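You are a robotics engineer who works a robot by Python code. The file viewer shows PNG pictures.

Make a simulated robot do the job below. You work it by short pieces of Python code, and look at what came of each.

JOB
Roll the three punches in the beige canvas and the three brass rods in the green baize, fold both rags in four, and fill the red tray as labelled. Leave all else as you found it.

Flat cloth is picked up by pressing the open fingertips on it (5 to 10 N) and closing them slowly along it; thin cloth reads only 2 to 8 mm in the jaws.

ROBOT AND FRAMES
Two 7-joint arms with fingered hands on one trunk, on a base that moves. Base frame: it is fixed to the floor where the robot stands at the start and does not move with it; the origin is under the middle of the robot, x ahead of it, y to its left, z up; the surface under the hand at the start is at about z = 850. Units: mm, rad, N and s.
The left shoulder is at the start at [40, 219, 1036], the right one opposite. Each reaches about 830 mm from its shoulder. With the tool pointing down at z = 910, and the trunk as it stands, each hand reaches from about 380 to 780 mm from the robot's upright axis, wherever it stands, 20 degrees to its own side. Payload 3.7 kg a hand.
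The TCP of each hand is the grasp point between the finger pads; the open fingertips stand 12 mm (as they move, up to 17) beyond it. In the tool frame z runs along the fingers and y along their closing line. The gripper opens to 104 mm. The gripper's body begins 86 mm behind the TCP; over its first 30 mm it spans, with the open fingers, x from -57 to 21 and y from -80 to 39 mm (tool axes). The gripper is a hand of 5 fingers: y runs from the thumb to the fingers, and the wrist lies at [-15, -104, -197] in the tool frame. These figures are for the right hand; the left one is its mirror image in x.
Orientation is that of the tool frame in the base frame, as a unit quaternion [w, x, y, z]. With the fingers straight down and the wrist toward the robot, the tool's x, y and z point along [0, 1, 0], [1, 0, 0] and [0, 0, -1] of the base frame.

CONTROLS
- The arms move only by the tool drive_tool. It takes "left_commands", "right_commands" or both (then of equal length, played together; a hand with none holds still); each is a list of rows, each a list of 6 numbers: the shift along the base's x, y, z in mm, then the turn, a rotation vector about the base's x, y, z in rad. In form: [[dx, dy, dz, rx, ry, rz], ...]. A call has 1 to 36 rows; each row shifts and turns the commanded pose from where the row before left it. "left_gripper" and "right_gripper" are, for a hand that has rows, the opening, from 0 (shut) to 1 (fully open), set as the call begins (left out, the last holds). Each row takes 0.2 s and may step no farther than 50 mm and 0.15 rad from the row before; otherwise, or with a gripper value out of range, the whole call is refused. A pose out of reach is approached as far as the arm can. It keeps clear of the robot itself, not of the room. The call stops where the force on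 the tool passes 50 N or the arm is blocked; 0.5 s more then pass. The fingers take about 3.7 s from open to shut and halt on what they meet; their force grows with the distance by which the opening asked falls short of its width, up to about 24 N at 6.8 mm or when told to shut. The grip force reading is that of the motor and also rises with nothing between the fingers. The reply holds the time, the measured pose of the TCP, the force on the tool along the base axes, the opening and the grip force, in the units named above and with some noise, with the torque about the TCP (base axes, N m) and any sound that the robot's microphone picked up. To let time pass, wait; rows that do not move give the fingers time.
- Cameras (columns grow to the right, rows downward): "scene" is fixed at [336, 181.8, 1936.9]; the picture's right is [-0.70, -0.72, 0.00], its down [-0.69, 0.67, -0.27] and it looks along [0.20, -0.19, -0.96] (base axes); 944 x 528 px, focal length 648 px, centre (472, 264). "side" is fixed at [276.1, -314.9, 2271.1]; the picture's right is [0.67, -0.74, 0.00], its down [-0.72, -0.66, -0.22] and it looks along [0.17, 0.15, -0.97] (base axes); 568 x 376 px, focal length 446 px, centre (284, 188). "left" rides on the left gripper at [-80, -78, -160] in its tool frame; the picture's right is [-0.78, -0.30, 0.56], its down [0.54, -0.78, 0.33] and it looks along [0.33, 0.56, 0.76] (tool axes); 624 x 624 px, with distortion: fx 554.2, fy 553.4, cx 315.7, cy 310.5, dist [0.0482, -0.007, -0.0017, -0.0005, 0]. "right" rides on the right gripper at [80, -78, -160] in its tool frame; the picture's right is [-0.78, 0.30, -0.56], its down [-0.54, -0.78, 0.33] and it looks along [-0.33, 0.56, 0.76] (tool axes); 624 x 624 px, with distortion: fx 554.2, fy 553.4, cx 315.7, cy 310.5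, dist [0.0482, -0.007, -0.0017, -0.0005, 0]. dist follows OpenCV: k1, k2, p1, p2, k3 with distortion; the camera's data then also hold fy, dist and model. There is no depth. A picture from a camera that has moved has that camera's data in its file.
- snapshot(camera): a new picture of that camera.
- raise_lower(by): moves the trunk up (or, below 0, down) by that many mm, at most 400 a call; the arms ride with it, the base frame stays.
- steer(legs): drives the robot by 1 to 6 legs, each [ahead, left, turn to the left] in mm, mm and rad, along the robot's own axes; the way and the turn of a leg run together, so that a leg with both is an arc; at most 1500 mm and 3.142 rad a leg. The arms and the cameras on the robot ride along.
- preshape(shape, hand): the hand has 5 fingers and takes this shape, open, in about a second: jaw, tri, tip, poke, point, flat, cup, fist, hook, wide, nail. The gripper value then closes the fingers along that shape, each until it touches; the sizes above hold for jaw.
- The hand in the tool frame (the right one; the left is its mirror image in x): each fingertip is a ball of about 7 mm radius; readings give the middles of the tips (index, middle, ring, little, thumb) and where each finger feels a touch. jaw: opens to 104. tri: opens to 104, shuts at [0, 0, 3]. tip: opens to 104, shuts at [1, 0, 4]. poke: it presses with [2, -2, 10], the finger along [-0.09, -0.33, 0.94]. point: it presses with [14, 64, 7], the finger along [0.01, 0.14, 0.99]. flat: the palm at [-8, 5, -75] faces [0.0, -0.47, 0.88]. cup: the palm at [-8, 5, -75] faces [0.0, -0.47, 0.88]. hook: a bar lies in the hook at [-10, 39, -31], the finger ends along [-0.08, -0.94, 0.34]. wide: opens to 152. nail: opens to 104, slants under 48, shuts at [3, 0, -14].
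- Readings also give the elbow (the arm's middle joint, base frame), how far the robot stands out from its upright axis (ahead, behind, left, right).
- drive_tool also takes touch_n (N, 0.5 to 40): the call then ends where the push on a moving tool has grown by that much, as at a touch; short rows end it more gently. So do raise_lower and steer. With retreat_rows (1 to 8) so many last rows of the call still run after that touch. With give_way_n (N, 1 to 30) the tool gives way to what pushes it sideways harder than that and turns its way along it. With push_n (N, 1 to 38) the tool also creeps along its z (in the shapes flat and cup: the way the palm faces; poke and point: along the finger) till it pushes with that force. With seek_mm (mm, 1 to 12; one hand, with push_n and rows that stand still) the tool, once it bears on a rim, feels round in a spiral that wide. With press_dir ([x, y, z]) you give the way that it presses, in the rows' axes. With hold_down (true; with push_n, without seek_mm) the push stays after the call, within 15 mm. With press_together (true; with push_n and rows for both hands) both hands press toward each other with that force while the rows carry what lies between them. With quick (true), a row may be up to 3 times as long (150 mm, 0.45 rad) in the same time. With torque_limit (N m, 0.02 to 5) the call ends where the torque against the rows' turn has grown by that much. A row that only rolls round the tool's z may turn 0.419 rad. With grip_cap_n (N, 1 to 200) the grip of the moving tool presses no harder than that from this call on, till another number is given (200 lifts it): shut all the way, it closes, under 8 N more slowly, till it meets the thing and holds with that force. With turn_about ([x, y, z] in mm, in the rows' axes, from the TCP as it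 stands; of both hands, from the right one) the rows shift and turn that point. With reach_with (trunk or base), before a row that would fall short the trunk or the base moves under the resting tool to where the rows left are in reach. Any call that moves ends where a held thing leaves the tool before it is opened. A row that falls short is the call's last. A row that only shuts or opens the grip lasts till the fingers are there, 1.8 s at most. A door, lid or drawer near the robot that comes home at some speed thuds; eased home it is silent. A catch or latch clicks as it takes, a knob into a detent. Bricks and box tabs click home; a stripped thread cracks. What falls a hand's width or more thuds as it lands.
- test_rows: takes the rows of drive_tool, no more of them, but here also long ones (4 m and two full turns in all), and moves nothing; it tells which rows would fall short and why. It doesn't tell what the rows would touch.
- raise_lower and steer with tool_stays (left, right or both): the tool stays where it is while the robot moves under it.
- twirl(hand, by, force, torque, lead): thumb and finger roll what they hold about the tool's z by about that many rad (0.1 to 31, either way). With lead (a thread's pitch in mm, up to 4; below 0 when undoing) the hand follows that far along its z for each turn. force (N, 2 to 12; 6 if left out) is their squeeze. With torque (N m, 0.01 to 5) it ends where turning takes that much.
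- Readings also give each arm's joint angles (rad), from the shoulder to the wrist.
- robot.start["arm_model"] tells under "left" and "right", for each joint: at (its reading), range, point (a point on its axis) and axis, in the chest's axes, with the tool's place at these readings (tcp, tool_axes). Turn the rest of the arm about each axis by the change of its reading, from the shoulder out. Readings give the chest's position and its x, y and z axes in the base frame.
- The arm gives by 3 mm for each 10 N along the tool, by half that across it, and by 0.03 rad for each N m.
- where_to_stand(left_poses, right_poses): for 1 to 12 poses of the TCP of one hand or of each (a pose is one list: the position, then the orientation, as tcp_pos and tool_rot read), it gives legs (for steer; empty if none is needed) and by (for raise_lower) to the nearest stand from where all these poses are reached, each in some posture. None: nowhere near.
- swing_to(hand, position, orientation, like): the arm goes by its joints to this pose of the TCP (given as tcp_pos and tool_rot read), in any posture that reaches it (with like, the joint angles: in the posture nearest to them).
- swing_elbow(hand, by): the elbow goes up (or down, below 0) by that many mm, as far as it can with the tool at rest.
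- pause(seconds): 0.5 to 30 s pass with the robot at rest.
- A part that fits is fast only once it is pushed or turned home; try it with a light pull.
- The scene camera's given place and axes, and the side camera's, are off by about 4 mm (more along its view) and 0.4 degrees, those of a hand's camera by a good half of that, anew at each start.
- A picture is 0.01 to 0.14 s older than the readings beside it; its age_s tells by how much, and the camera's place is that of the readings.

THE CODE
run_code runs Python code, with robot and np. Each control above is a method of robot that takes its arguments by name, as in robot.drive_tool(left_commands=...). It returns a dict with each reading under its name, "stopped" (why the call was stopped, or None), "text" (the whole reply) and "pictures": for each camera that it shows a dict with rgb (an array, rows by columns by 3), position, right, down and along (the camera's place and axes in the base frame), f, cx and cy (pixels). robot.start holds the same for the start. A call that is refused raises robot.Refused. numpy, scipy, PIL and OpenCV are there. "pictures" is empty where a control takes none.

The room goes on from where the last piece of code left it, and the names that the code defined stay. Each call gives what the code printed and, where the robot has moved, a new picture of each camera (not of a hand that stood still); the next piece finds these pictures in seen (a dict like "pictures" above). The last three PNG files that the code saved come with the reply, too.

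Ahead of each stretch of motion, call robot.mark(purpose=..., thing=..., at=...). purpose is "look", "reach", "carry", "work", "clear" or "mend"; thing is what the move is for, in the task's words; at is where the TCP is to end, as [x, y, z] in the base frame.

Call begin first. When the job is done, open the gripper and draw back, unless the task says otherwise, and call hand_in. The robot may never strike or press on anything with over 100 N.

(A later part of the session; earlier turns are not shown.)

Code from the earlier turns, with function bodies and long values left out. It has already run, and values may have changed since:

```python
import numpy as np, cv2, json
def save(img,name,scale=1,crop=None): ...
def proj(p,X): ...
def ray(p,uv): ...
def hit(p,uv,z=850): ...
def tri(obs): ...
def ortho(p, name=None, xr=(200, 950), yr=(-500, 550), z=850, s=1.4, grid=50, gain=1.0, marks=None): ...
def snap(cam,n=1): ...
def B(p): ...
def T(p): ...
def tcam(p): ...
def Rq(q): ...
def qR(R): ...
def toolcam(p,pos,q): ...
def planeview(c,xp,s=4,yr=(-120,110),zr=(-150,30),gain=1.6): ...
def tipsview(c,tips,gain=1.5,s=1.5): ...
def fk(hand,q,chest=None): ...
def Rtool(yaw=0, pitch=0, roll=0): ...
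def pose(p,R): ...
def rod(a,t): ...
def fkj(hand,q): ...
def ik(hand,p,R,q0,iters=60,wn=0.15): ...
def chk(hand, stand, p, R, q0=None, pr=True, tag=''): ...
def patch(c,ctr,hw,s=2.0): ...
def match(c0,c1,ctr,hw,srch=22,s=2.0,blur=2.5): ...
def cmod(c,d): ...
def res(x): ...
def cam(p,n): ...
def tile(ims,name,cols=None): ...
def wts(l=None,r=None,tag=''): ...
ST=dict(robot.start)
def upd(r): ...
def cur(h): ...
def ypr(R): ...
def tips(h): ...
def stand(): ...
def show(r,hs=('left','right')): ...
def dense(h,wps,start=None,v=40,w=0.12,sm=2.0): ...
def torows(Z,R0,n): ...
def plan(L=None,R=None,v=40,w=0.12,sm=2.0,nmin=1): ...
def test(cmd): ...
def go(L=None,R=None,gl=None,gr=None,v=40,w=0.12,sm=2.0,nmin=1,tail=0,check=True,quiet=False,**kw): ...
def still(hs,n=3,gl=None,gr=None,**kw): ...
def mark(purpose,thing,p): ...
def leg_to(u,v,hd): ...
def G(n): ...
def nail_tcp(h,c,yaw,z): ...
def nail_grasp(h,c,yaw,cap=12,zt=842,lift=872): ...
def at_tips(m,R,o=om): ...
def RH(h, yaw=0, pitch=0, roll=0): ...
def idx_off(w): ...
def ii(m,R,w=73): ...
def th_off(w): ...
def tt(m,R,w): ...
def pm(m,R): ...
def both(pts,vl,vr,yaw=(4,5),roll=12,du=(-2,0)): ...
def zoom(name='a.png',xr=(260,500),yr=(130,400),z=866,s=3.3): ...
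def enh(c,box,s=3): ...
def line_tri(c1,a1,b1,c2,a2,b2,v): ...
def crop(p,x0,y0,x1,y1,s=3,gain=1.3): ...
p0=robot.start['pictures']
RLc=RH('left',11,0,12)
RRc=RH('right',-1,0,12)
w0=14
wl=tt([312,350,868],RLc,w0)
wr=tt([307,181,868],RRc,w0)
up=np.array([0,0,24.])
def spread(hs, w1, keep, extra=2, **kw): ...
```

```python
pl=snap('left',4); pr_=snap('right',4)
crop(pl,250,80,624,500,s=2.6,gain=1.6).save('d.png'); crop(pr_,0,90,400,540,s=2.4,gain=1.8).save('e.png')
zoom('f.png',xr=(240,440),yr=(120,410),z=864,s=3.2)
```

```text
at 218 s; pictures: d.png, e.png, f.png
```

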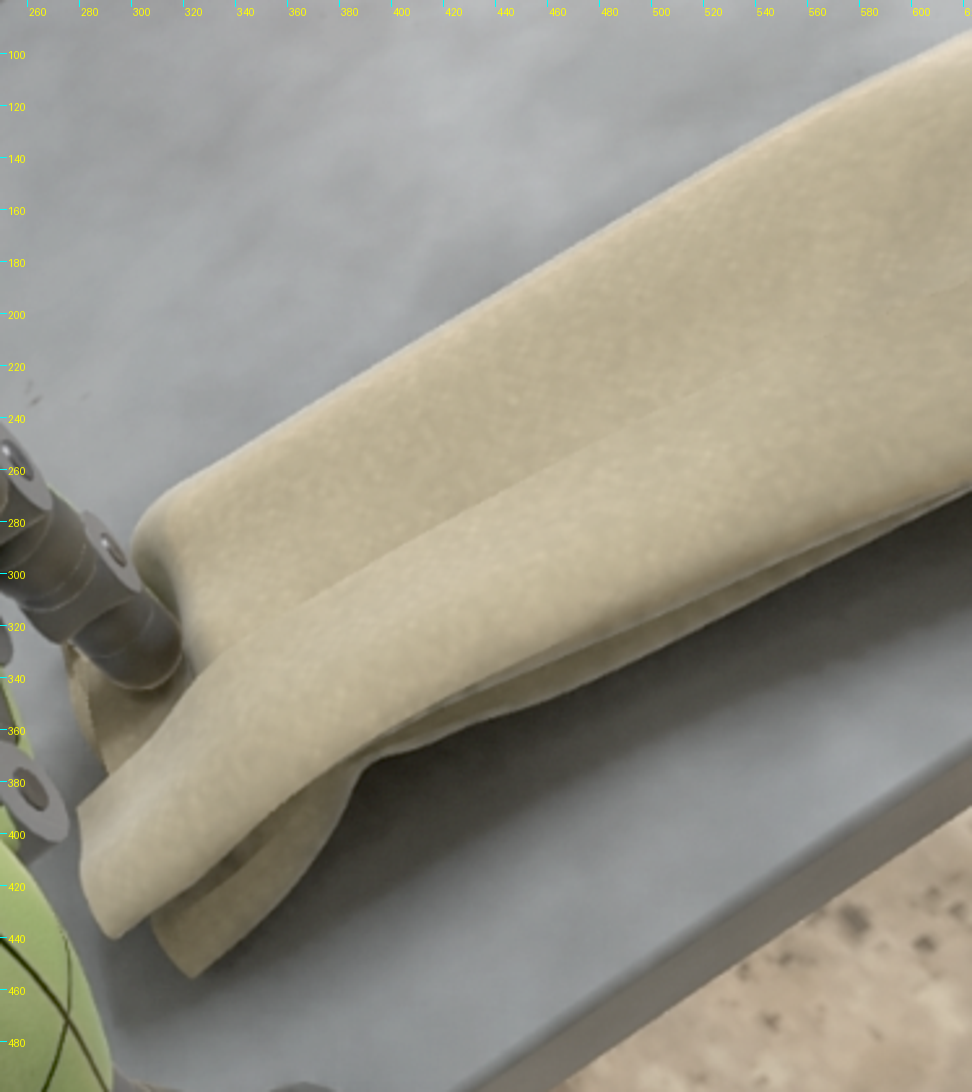

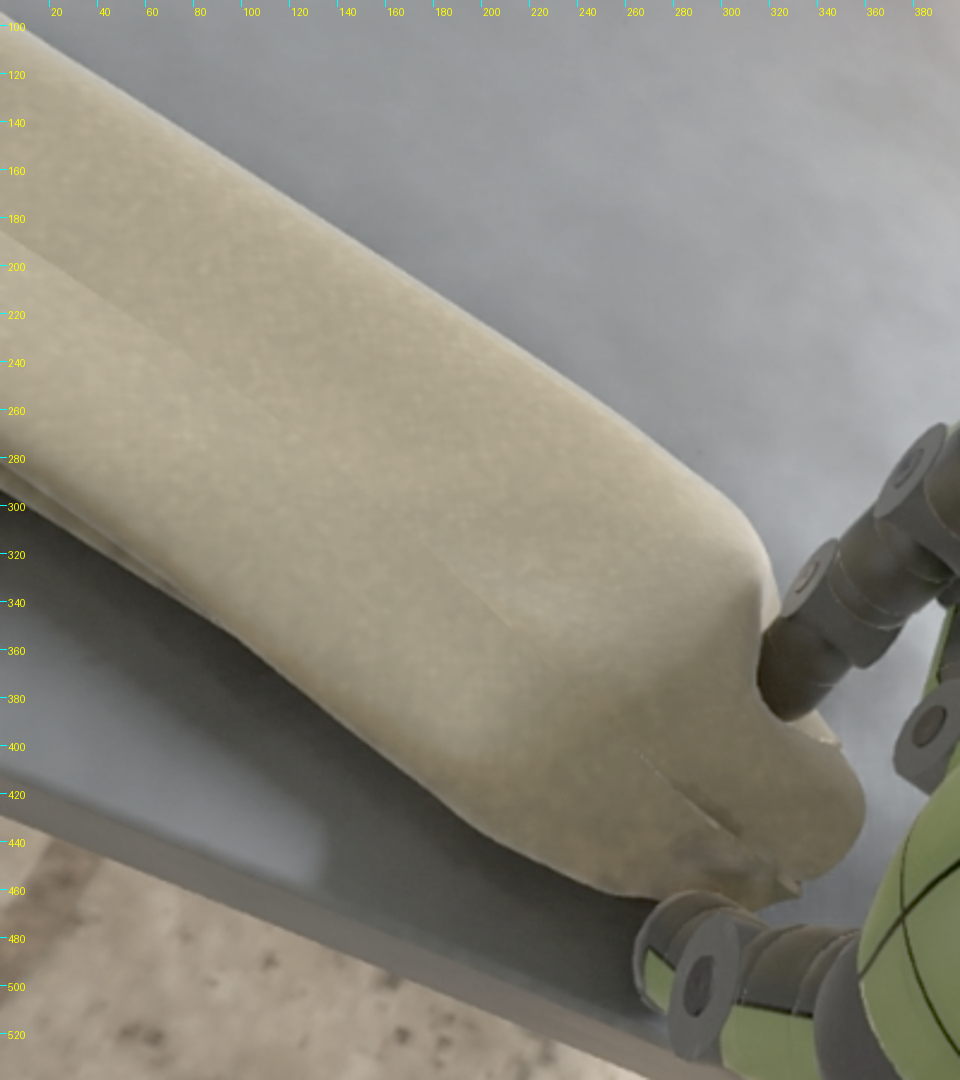

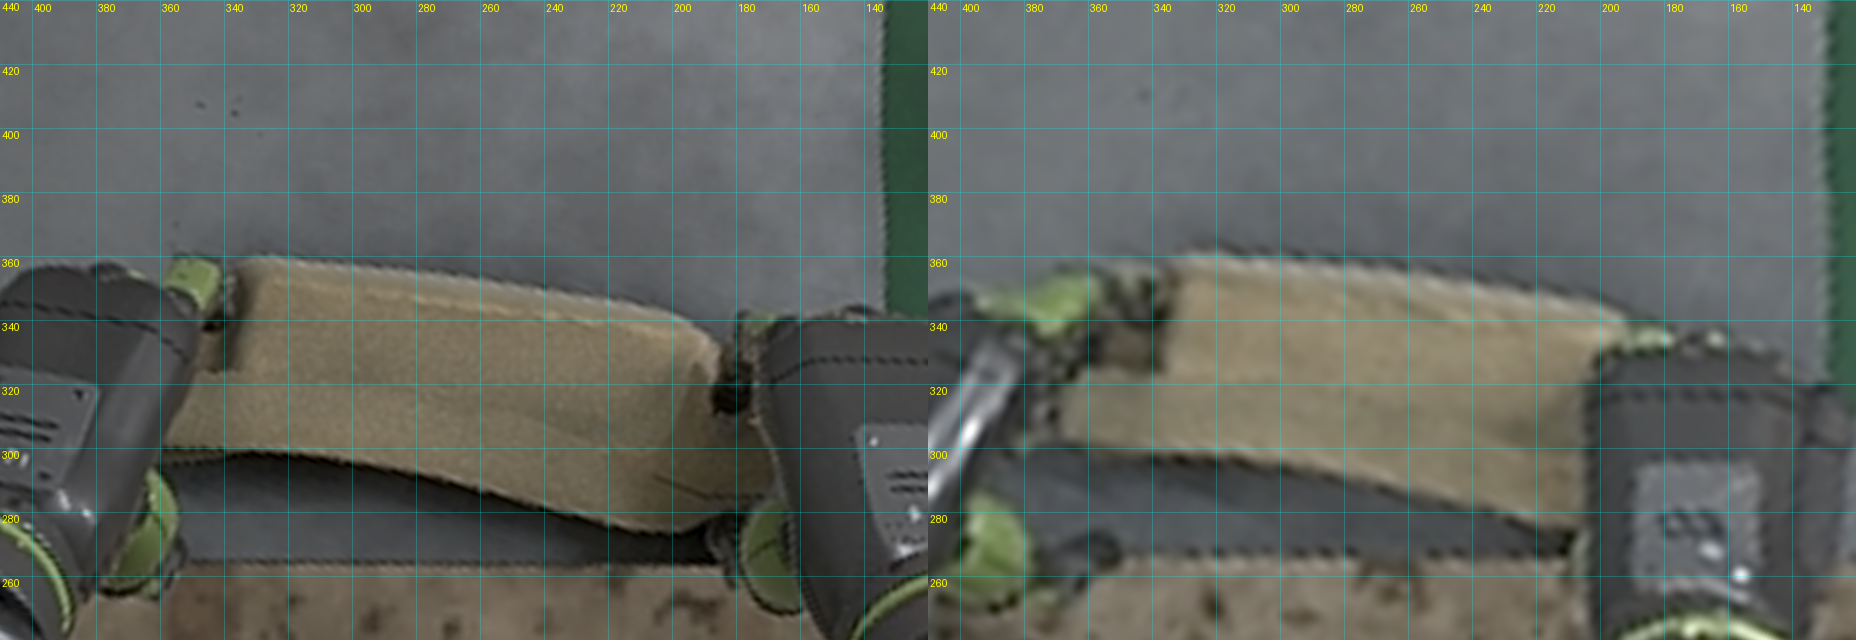

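```python
cl=cam(pl,'left'); cr=cam(pr_,'right')
print(cl['position'],cr['position'])
def along(c,uv,zs=(852,856,860,864,868,872,876)):
    print(uv,[tuple(np.round(hit(c,np.array(uv,float),z)[:2]).astype(int).tolist())+(z,) for z in zs])
for uv in [(280,390),(292,440),(322,452),(322,340),(365,310),(440,275),(520,232),(388,372),(450,345),(540,305),(620,268)]: along(cl,uv)
print()
for uv in [(332,460),(265,402),(205,345),(115,265),(0,185),(200,440),(100,358),(0,292),(360,425)]: along(cr,uv)
tile([ortho(c,None,xr=(250,390),yr=(140,390),z=866,s=3.6,grid=20,gain=1.6,marks=[tips(h)[0],tips(h)[4]]) for c,h in ((cl,'left'),(cr,'right'))],'b.png',2)
```

```text
[ 215.94043083  321.74162046 1033.8       ] [ 219.10337234  227.44667997 1033.7       ]
(280, 390) [(326, 365, 852), (324, 364, 856), (321, 363, 860), (319, 362, 864), (317, 361, 868), (314, 360, 872), (312, 359, 876)]
(292, 440) [(306, 370, 852), (304, 369, 856), (302, 368, 860), (300, 367, 864), (298, 366, 868), (296, 365, 872), (294, 364, 876)]
(322, 452) [(295, 362, 852), (294, 361, 856), (292, 361, 860), (290, 360, 864), (288, 359, 868), (287, 358, 872), (285, 357, 876)]
(322, 340) [(333, 341, 852), (331, 340, 856), (328, 340, 860), (326, 339, 864), (323, 339, 868), (320, 339, 872), (318, 338, 876)]
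(365, 310) [(333, 320, 852), (330, 320, 856), (328, 320, 860), (325, 320, 864), (322, 320, 868), (320, 320, 872), (317, 320, 876)]
(440, 275) [(325, 290, 852), (323, 290, 856), (321, 291, 860), (318, 292, 864), (316, 293, 868), (313, 293, 872), (311, 294, 876)]
(520, 232) [(320, 258, 852), (318, 259, 856), (316, 261, 860), (313, 262, 864), (311, 264, 868), (309, 265, 872), (306, 266, 876)]
(388, 372) [(305, 327, 852), (304, 327, 856), (302, 327, 860), (300, 327, 864), (298, 326, 868), (296, 326, 872), (294, 326, 876)]
(450, 345) [(300, 304, 852), (298, 304, 856), (296, 305, 860), (294, 305, 864), (293, 305, 868), (291, 306, 872), (289, 306, 876)]
(540, 305) [(293, 272, 852), (291, 273, 856), (289, 274, 860), (288, 275, 864), (286, 276, 868), (284, 277, 872), (283, 279, 876)]
(620, 268) [(287, 246, 852), (286, 247, 856), (284, 249, 860), (282, 251, 864), (281, 252, 868), (279, 254, 872), (278, 256, 876)]

(332, 460) [(290, 163, 852), (289, 165, 856), (287, 166, 860), (285, 168, 864), (284, 169, 868), (282, 170, 872), (281, 172, 876)]
(265, 402) [(300, 194, 852), (298, 194, 856), (296, 195, 860), (294, 196, 864), (293, 197, 868), (291, 197, 872), (289, 198, 876)]
(205, 345) [(310, 221, 852), (308, 221, 856), (306, 222, 860), (304, 222, 864), (302, 222, 868), (300, 222, 872), (298, 222, 876)]
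(115, 265) [(324, 262, 852), (321, 261, 856), (319, 261, 860), (317, 260, 864), (315, 259, 868), (312, 258, 872), (310, 257, 876)]
(0, 185) [(333, 308, 852), (330, 306, 856), (328, 305, 860), (325, 303, 864), (323, 301, 868), (320, 299, 872), (318, 298, 876)]
(200, 440) [(278, 209, 852), (277, 210, 856), (275, 210, 860), (274, 211, 864), (273, 211, 868), (271, 211, 872), (270, 212, 876)]
(100, 358) [(290, 250, 852), (288, 250, 856), (287, 249, 860), (285, 249, 864), (284, 248, 868), (282, 248, 872), (280, 247, 876)]
(0, 292) [(297, 287, 852), (295, 285, 856), (293, 284, 860), (291, 283, 864), (290, 281, 868), (288, 280, 872), (286, 279, 876)]
(360, 425) [(307, 156, 852), (305, 158, 856), (303, 160, 860), (301, 161, 864), (299, 163, 868), (297, 164, 872), (296, 166, 876)]
at 218 s; pictures: b.png
```

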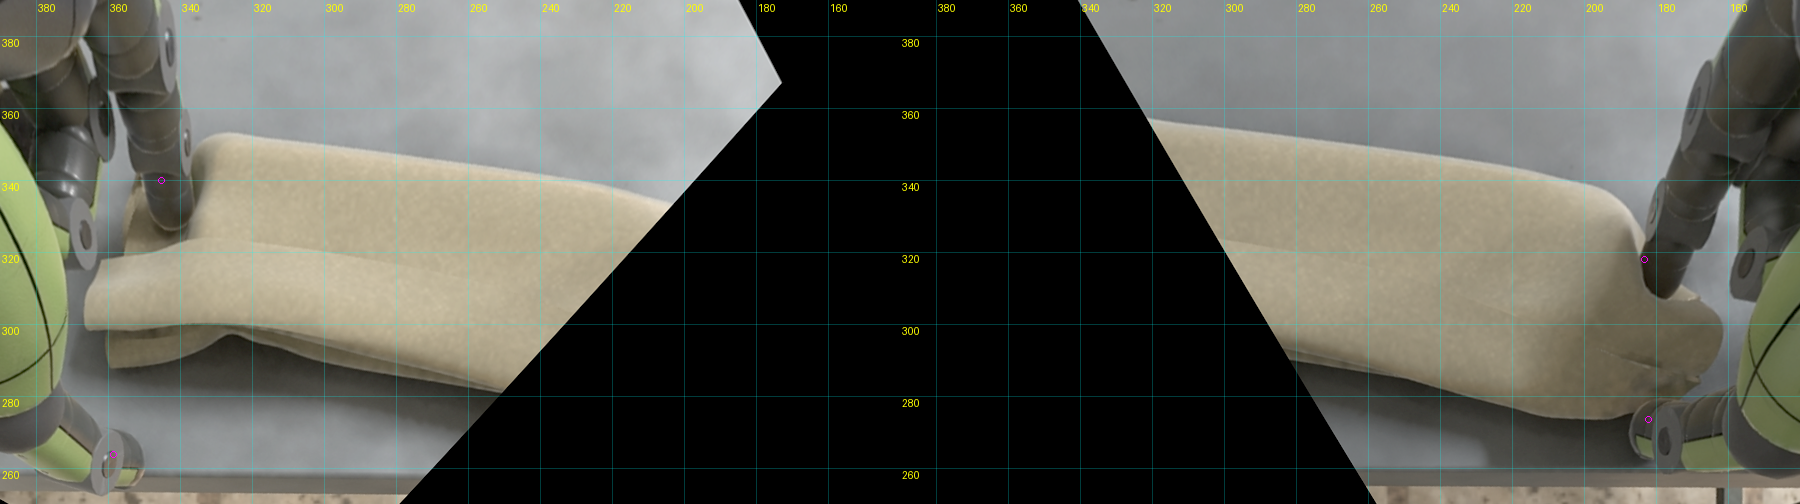

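```python
p,R=cur('left')
mark('work','beige canvas',[294.5,353,878])
zs=[864,864.5,864.8,865,865.5,867,869.5,872.5,875,877,878,878,878,878]
us=np.r_[np.linspace(p[0],294.5,12)[1:],[294.5]*3]; vs=np.r_[np.linspace(p[1]+0.8,353.5,11),[353.5]*3]
P=np.c_[us,vs,zs]; P0_=np.vstack([p+[0,0,-0.8],P])
rows=[list(map(float,np.r_[B(d),0,0,0])) for d in np.diff(P0_,axis=0)]
r=upd(robot.drive_tool(left_commands=rows,left_gripper=0,grip_cap_n=12)); show(r); print(np.round(tips('left')[[0,4]],1))
pl=snap('left',3); crop(pl,250,80,624,500,s=2.4,gain=1.6).save('d.png')
```

```text
t 221.0 stopped None stand [-175.   92.    0. 1159.] {'left_mean force': [0.07, 0.31, -0.05], 'right_mean force': [0.72, -0.22, 5.13], 'right_touch': [None, None, None, None, [-5.8, -25.2, 11.5]], "left joints allow a turn about the tool's z of": [3.316, -2.443]}
  left [294.4 353.3 876. ] ypr [-11.   -0.1 -11.7] F [-0.1  0.4  0. ] M [-0.04 -0.01 -0.02] w 0.0 gf 11.8 el [ -43.  580. 1017.] q [ 0.47  1.04 -0.51  1.99  1.02 -1.11  0.52]
  right [298.5 181.6 860.7] ypr [-1.1  0.4 11.9] F [0.6 0.  5.1] M [ 0.   -0.09  0.  ] w 26.9 gf 0.0 el [ 116. -145.  966.] q [ 0.89  0.11 -1.18  1.73  0.31 -1.57  1.35]
[[297.7 351.6 871.7]
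 [286.  356.4 871.9]]
at 221 s; pictures: scene, left, side, d.png
```

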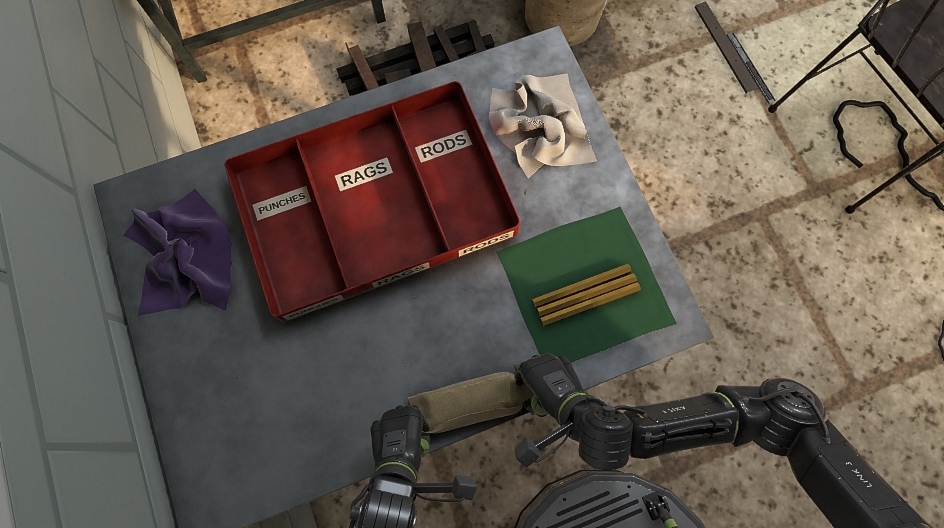

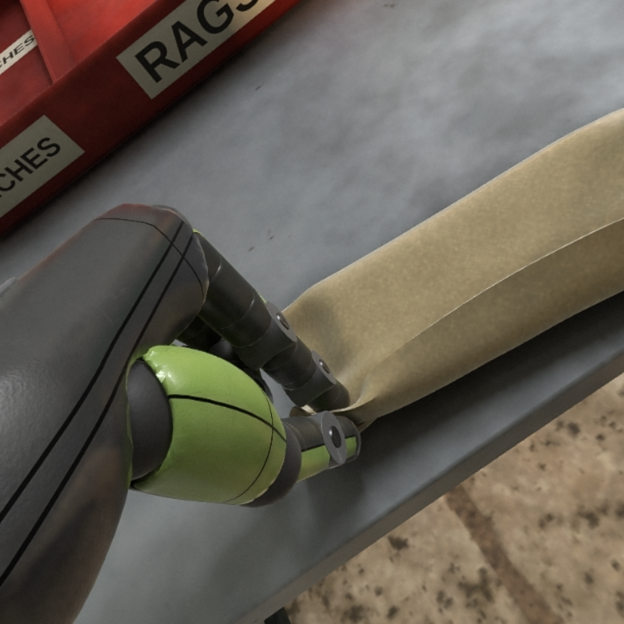

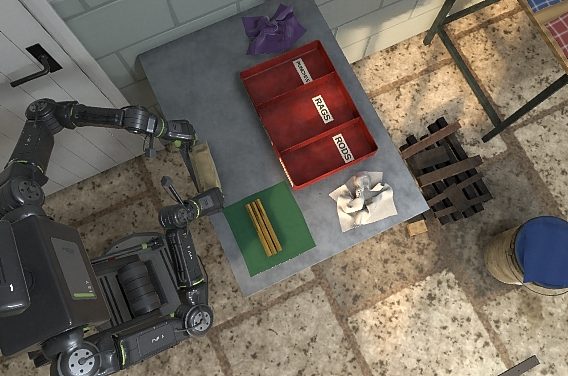

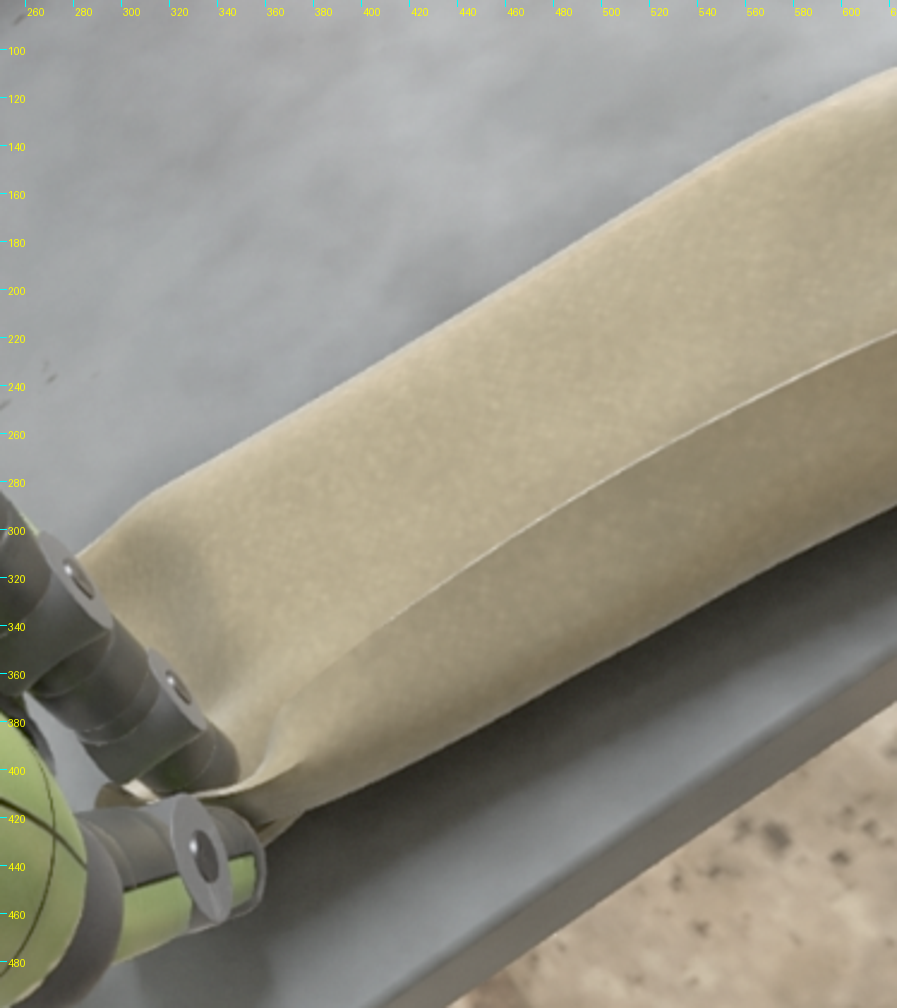

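```python
wp=pm([268,363,868],RH('left',8,28,12))
mark('work','beige canvas',wp[0])
r=go(L=[pm([281,359,874],RH('left',10,14,12)),wp],v=8,w=0.08)
pl=snap('left',3); pr_=snap('right',3)
crop(pl,250,80,624,500,s=2.4,gain=1.6).save('d.png'); crop(pr_,0,90,400,540,s=2.2,gain=1.8).save('e.png')
zoom('f.png',xr=(230,400),yr=(120,410),z=864,s=3.2)
```

```text
t 223.2 stopped None stand [-175.   92.    0. 1159.] {'right_touch': [None, None, None, None, [-5.0, -25.5, 11.2]], "left joints allow a turn about the tool's z of": [0.349, -1.745]}
  left [266.6 364.  871.8] ypr [ -7.9  27.9 -12.1] F [ 0.6 -0.9 -1.2] M [-0.02 -0.15  0.09] w 0.0 gf 11.4 el [-159.  591. 1011.] q [-0.29  1.09 -0.09  2.2   0.41 -0.47  0.82]
at 223 s; pictures: scene, left, side, d.png, e.png, f.png
```

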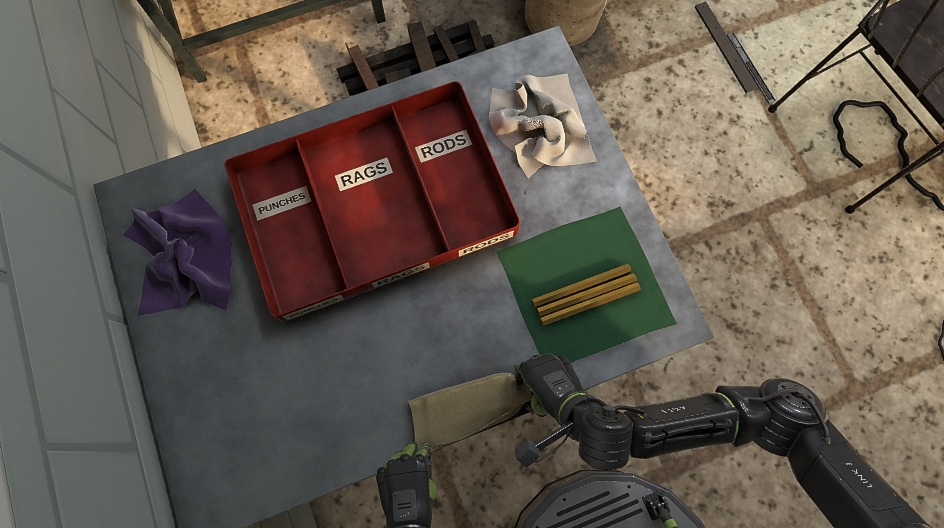

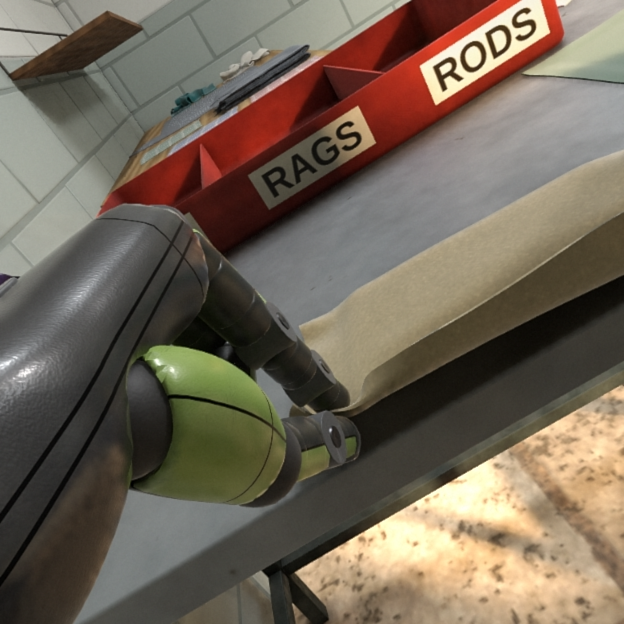

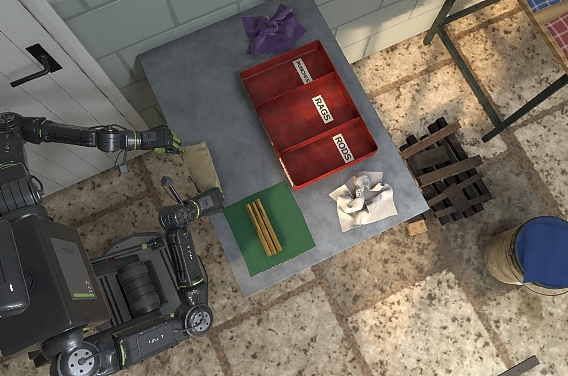

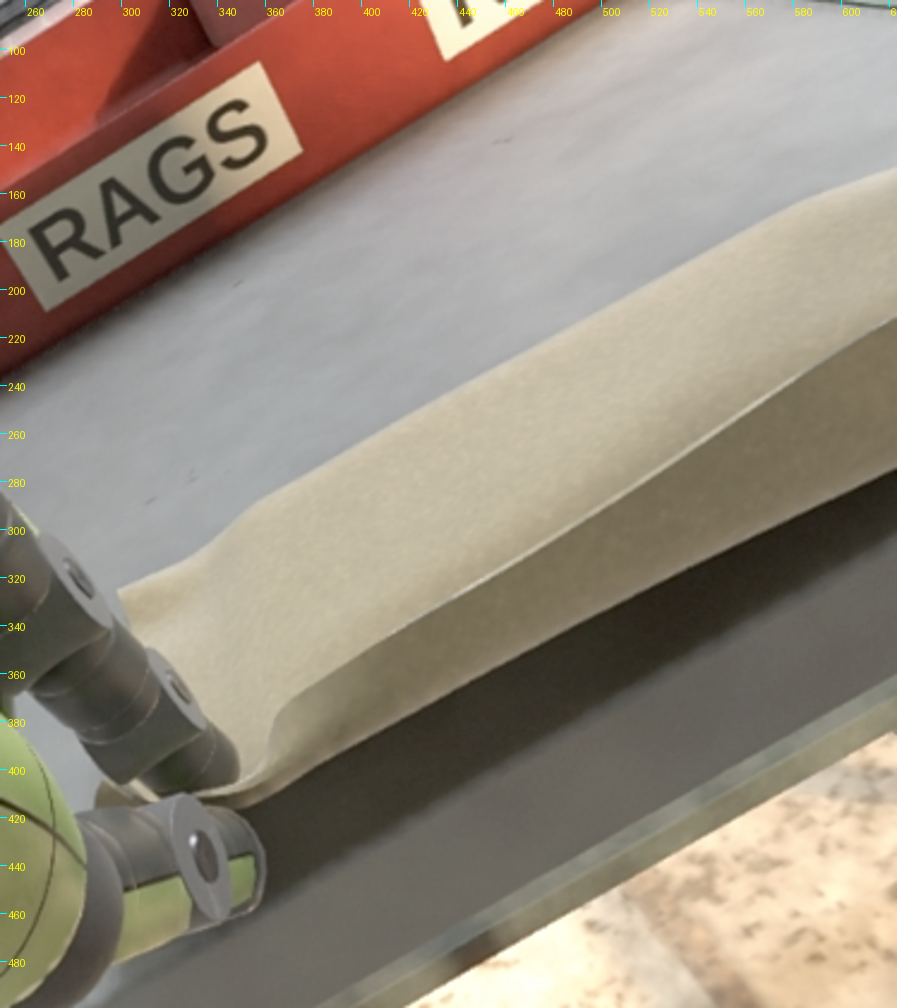

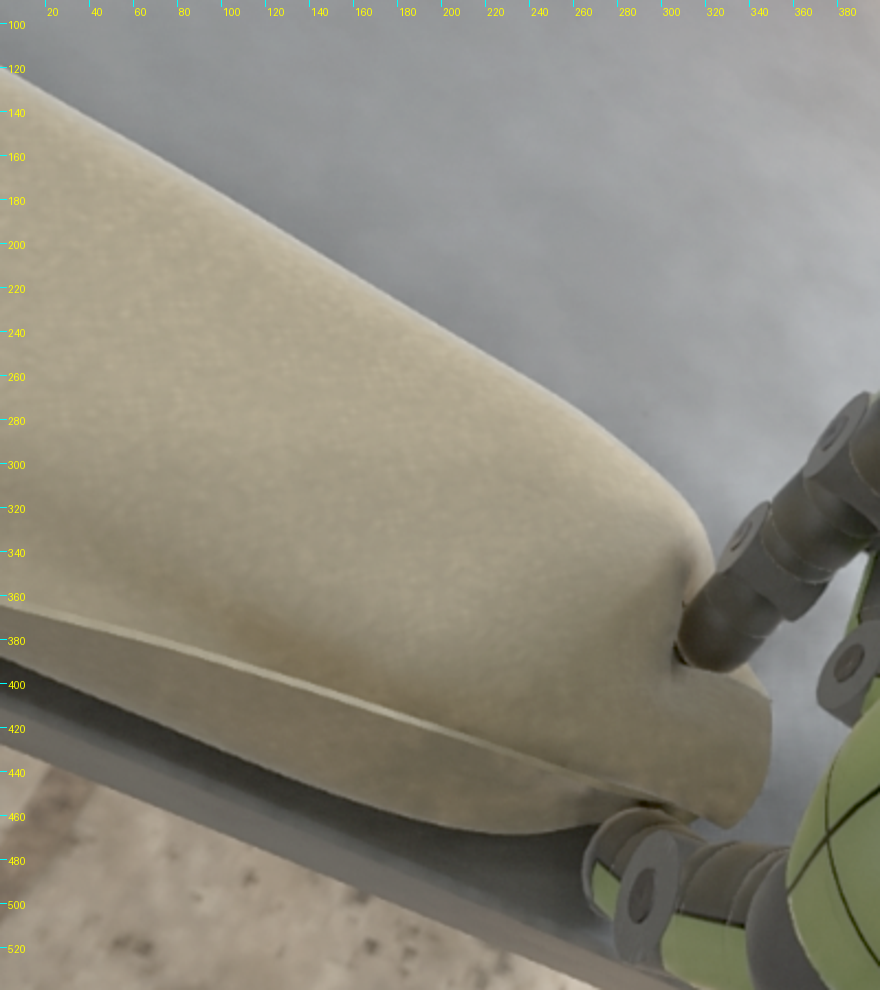

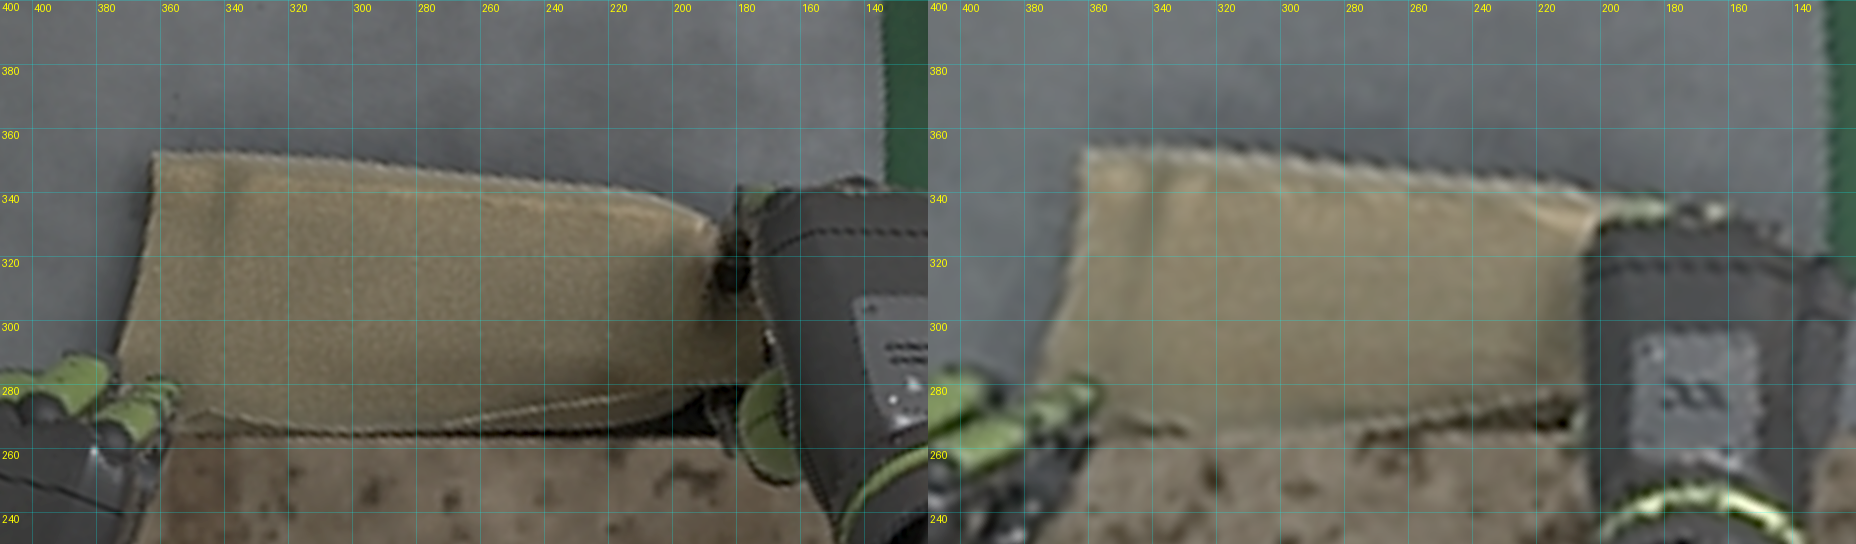

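```python
p,R=cur('right')
mark('work','beige canvas',[271,180,870])
us=[295,289,283,278,274,272,271,271]; zs=[864,866,867.5,869,870,870.5,871,871]
P=np.c_[us,np.linspace(p[1],180,8),zs]
rows=[list(map(float,np.r_[B(d),0,0,0])) for d in np.diff(np.vstack([p+[0,0,-1.2],P]),axis=0)]
r=upd(robot.drive_tool(right_commands=rows,right_gripper=0,grip_cap_n=12)); show(r); print(np.round(tips('right')[[0,4]],1))
zoom('f.png',xr=(230,400),yr=(120,410),z=864,s=3.2)
```

```text
t 225.0 stopped None stand [-175.   92.    0. 1159.] {"right joints allow a turn about the tool's z of": [1.745, -4.014]}
  left [267.  364.3 871.8] ypr [ -7.9  27.8 -12.2] F [ 0.  -0.5 -1.2] M [-0.02 -0.16  0.11] w 0.0 gf 12.1 el [-158.  591. 1011.] q [-0.29  1.09 -0.09  2.2   0.41 -0.47  0.82]
  right [270.4 180.2 869.6] ypr [-1.1  0.1 11.9] F [0.7 0.2 0.1] M [-0.01  0.01  0.  ] w 9.4 gf 5.4 el [ 113. -146.  961.] q [ 0.87  0.12 -1.18  1.84  0.3  -1.65  1.38]
[[276.1 183.1 867.8]
 [258.6 182.2 867.6]]
at 225 s; pictures: scene, right, side, f.png
```

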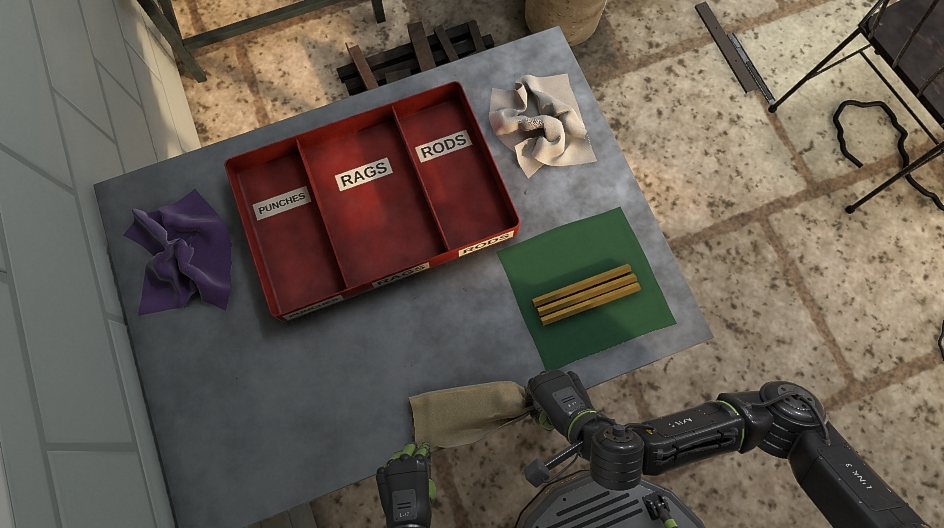

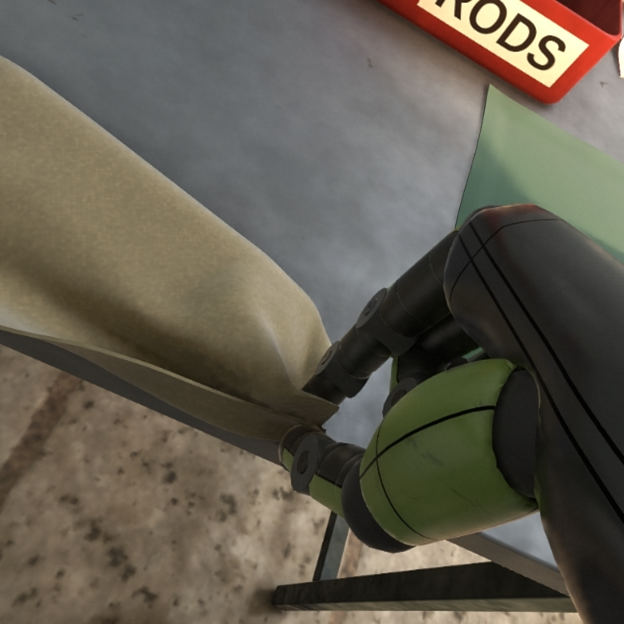

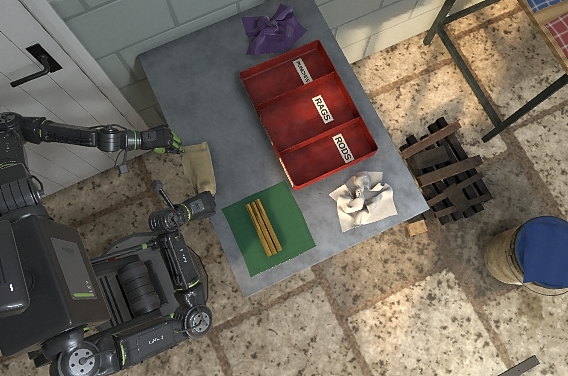

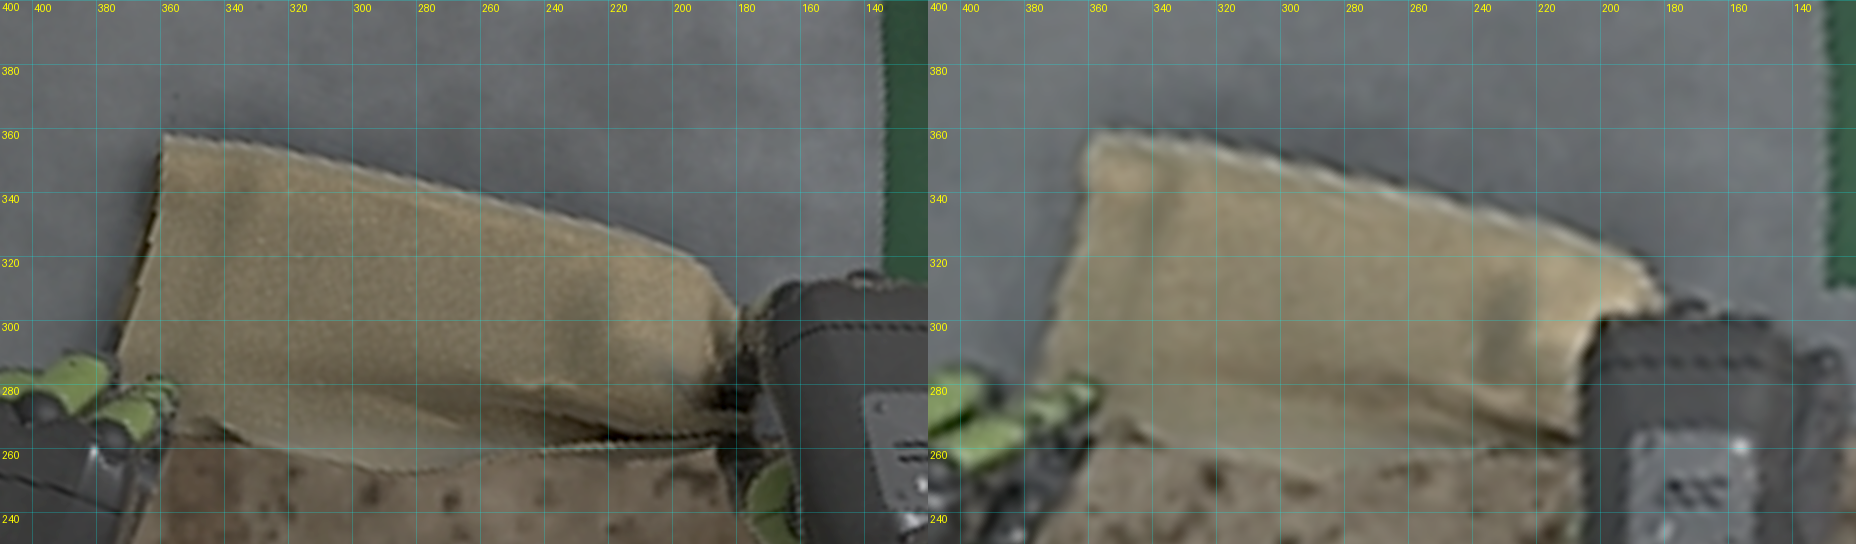

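```python
pl=snap('left',3); pr_=snap('right',4)
crop(pl,250,80,624,500,s=2.4,gain=1.6).save('d.png'); crop(pr_,0,60,420,500,s=2.3,gain=1.9).save('e.png')
cr=cam(pr_,'right'); cl=cam(pl,'left')
tile([ortho(c,None,xr=(230,380),yr=(140,390),z=864,s=3.6,grid=20,gain=1.7,marks=[tips(h)[0],tips(h)[4]]) for c,h in ((cl,'left'),(cr,'right'))],'b.png',2)
r=robot.snapshot(camera='scene'); print({k:v for k,v in r.items() if 'grip' in k or 'grasp' in k or 'touch' in k})
```

```text
{}
at 225 s; pictures: d.png, e.png, b.png
```

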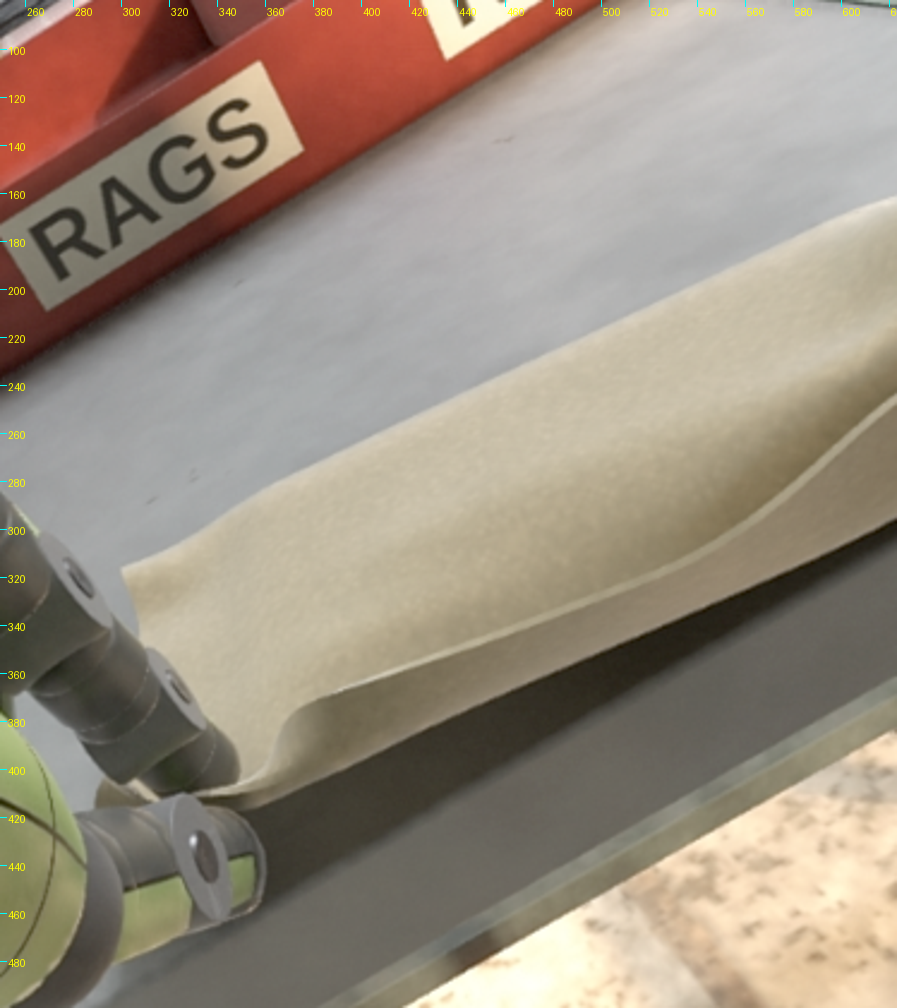

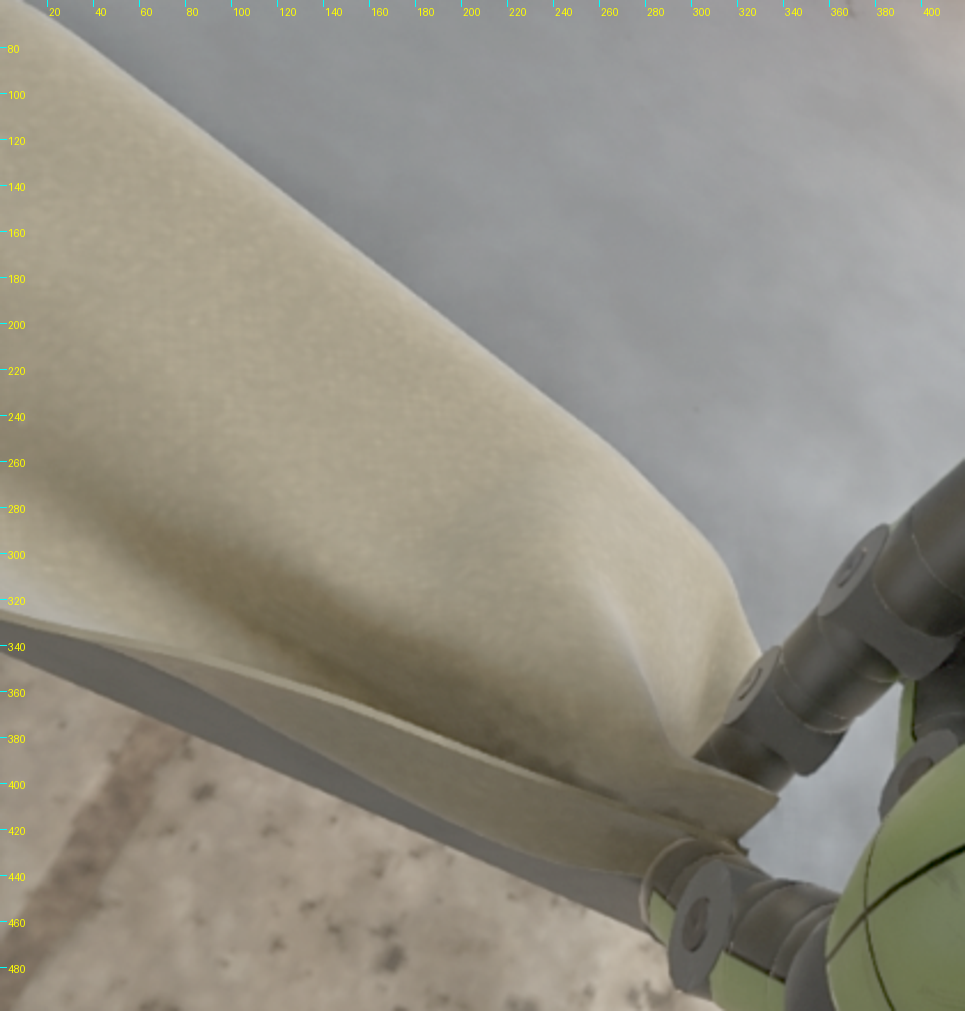

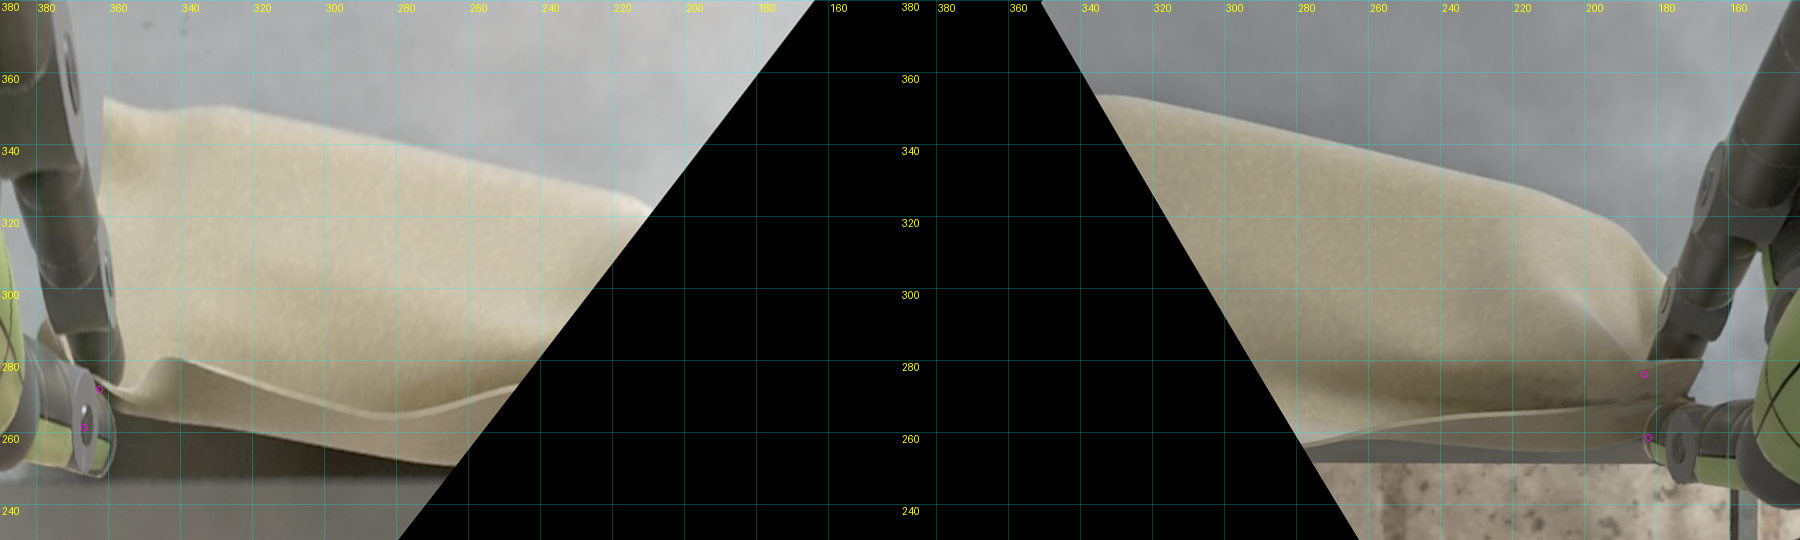

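```python
p,R=cur('right')
mark('work','beige canvas',p+[20,-4,-2])
r=go(R=[(p+[20,-4,-2],R)],v=7,sm=1.5,quiet=True)
mark('clear','beige canvas',p+[10,-4,26])
p,R=cur('right')
r=go(R=[(p+[-3,0,1],R,-2),(p+[-8,0,10],R,-2),(p+[-10,0,28],R,-2)],gr=34/104,sm=1.5)
pl=snap('left',3); pr_=snap('right',4)
crop(pl,250,80,624,500,s=2.4,gain=1.6).save('d.png'); crop(pr_,0,100,420,520,s=2.3,gain=1.9).save('e.png')
zoom('f.png',xr=(230,400),yr=(120,410),z=864,s=3.2)
```

```text
t 229.5 stopped None stand [-175.   92.    0. 1159.] {"right joints allow a turn about the tool's z of": [1.745, -4.014]}
  right [280.4 175.5 895.5] ypr [-1.1  0.1 11.9] F [-0.3 -0.1  0.1] M [ 0.01 -0.04  0.  ] w 33.2 gf 0.2 el [ 121. -145.  971.] q [ 0.91  0.11 -1.13  1.84  0.34 -1.69  1.34]
at 230 s; pictures: scene, right, side, d.png, e.png, f.png
```

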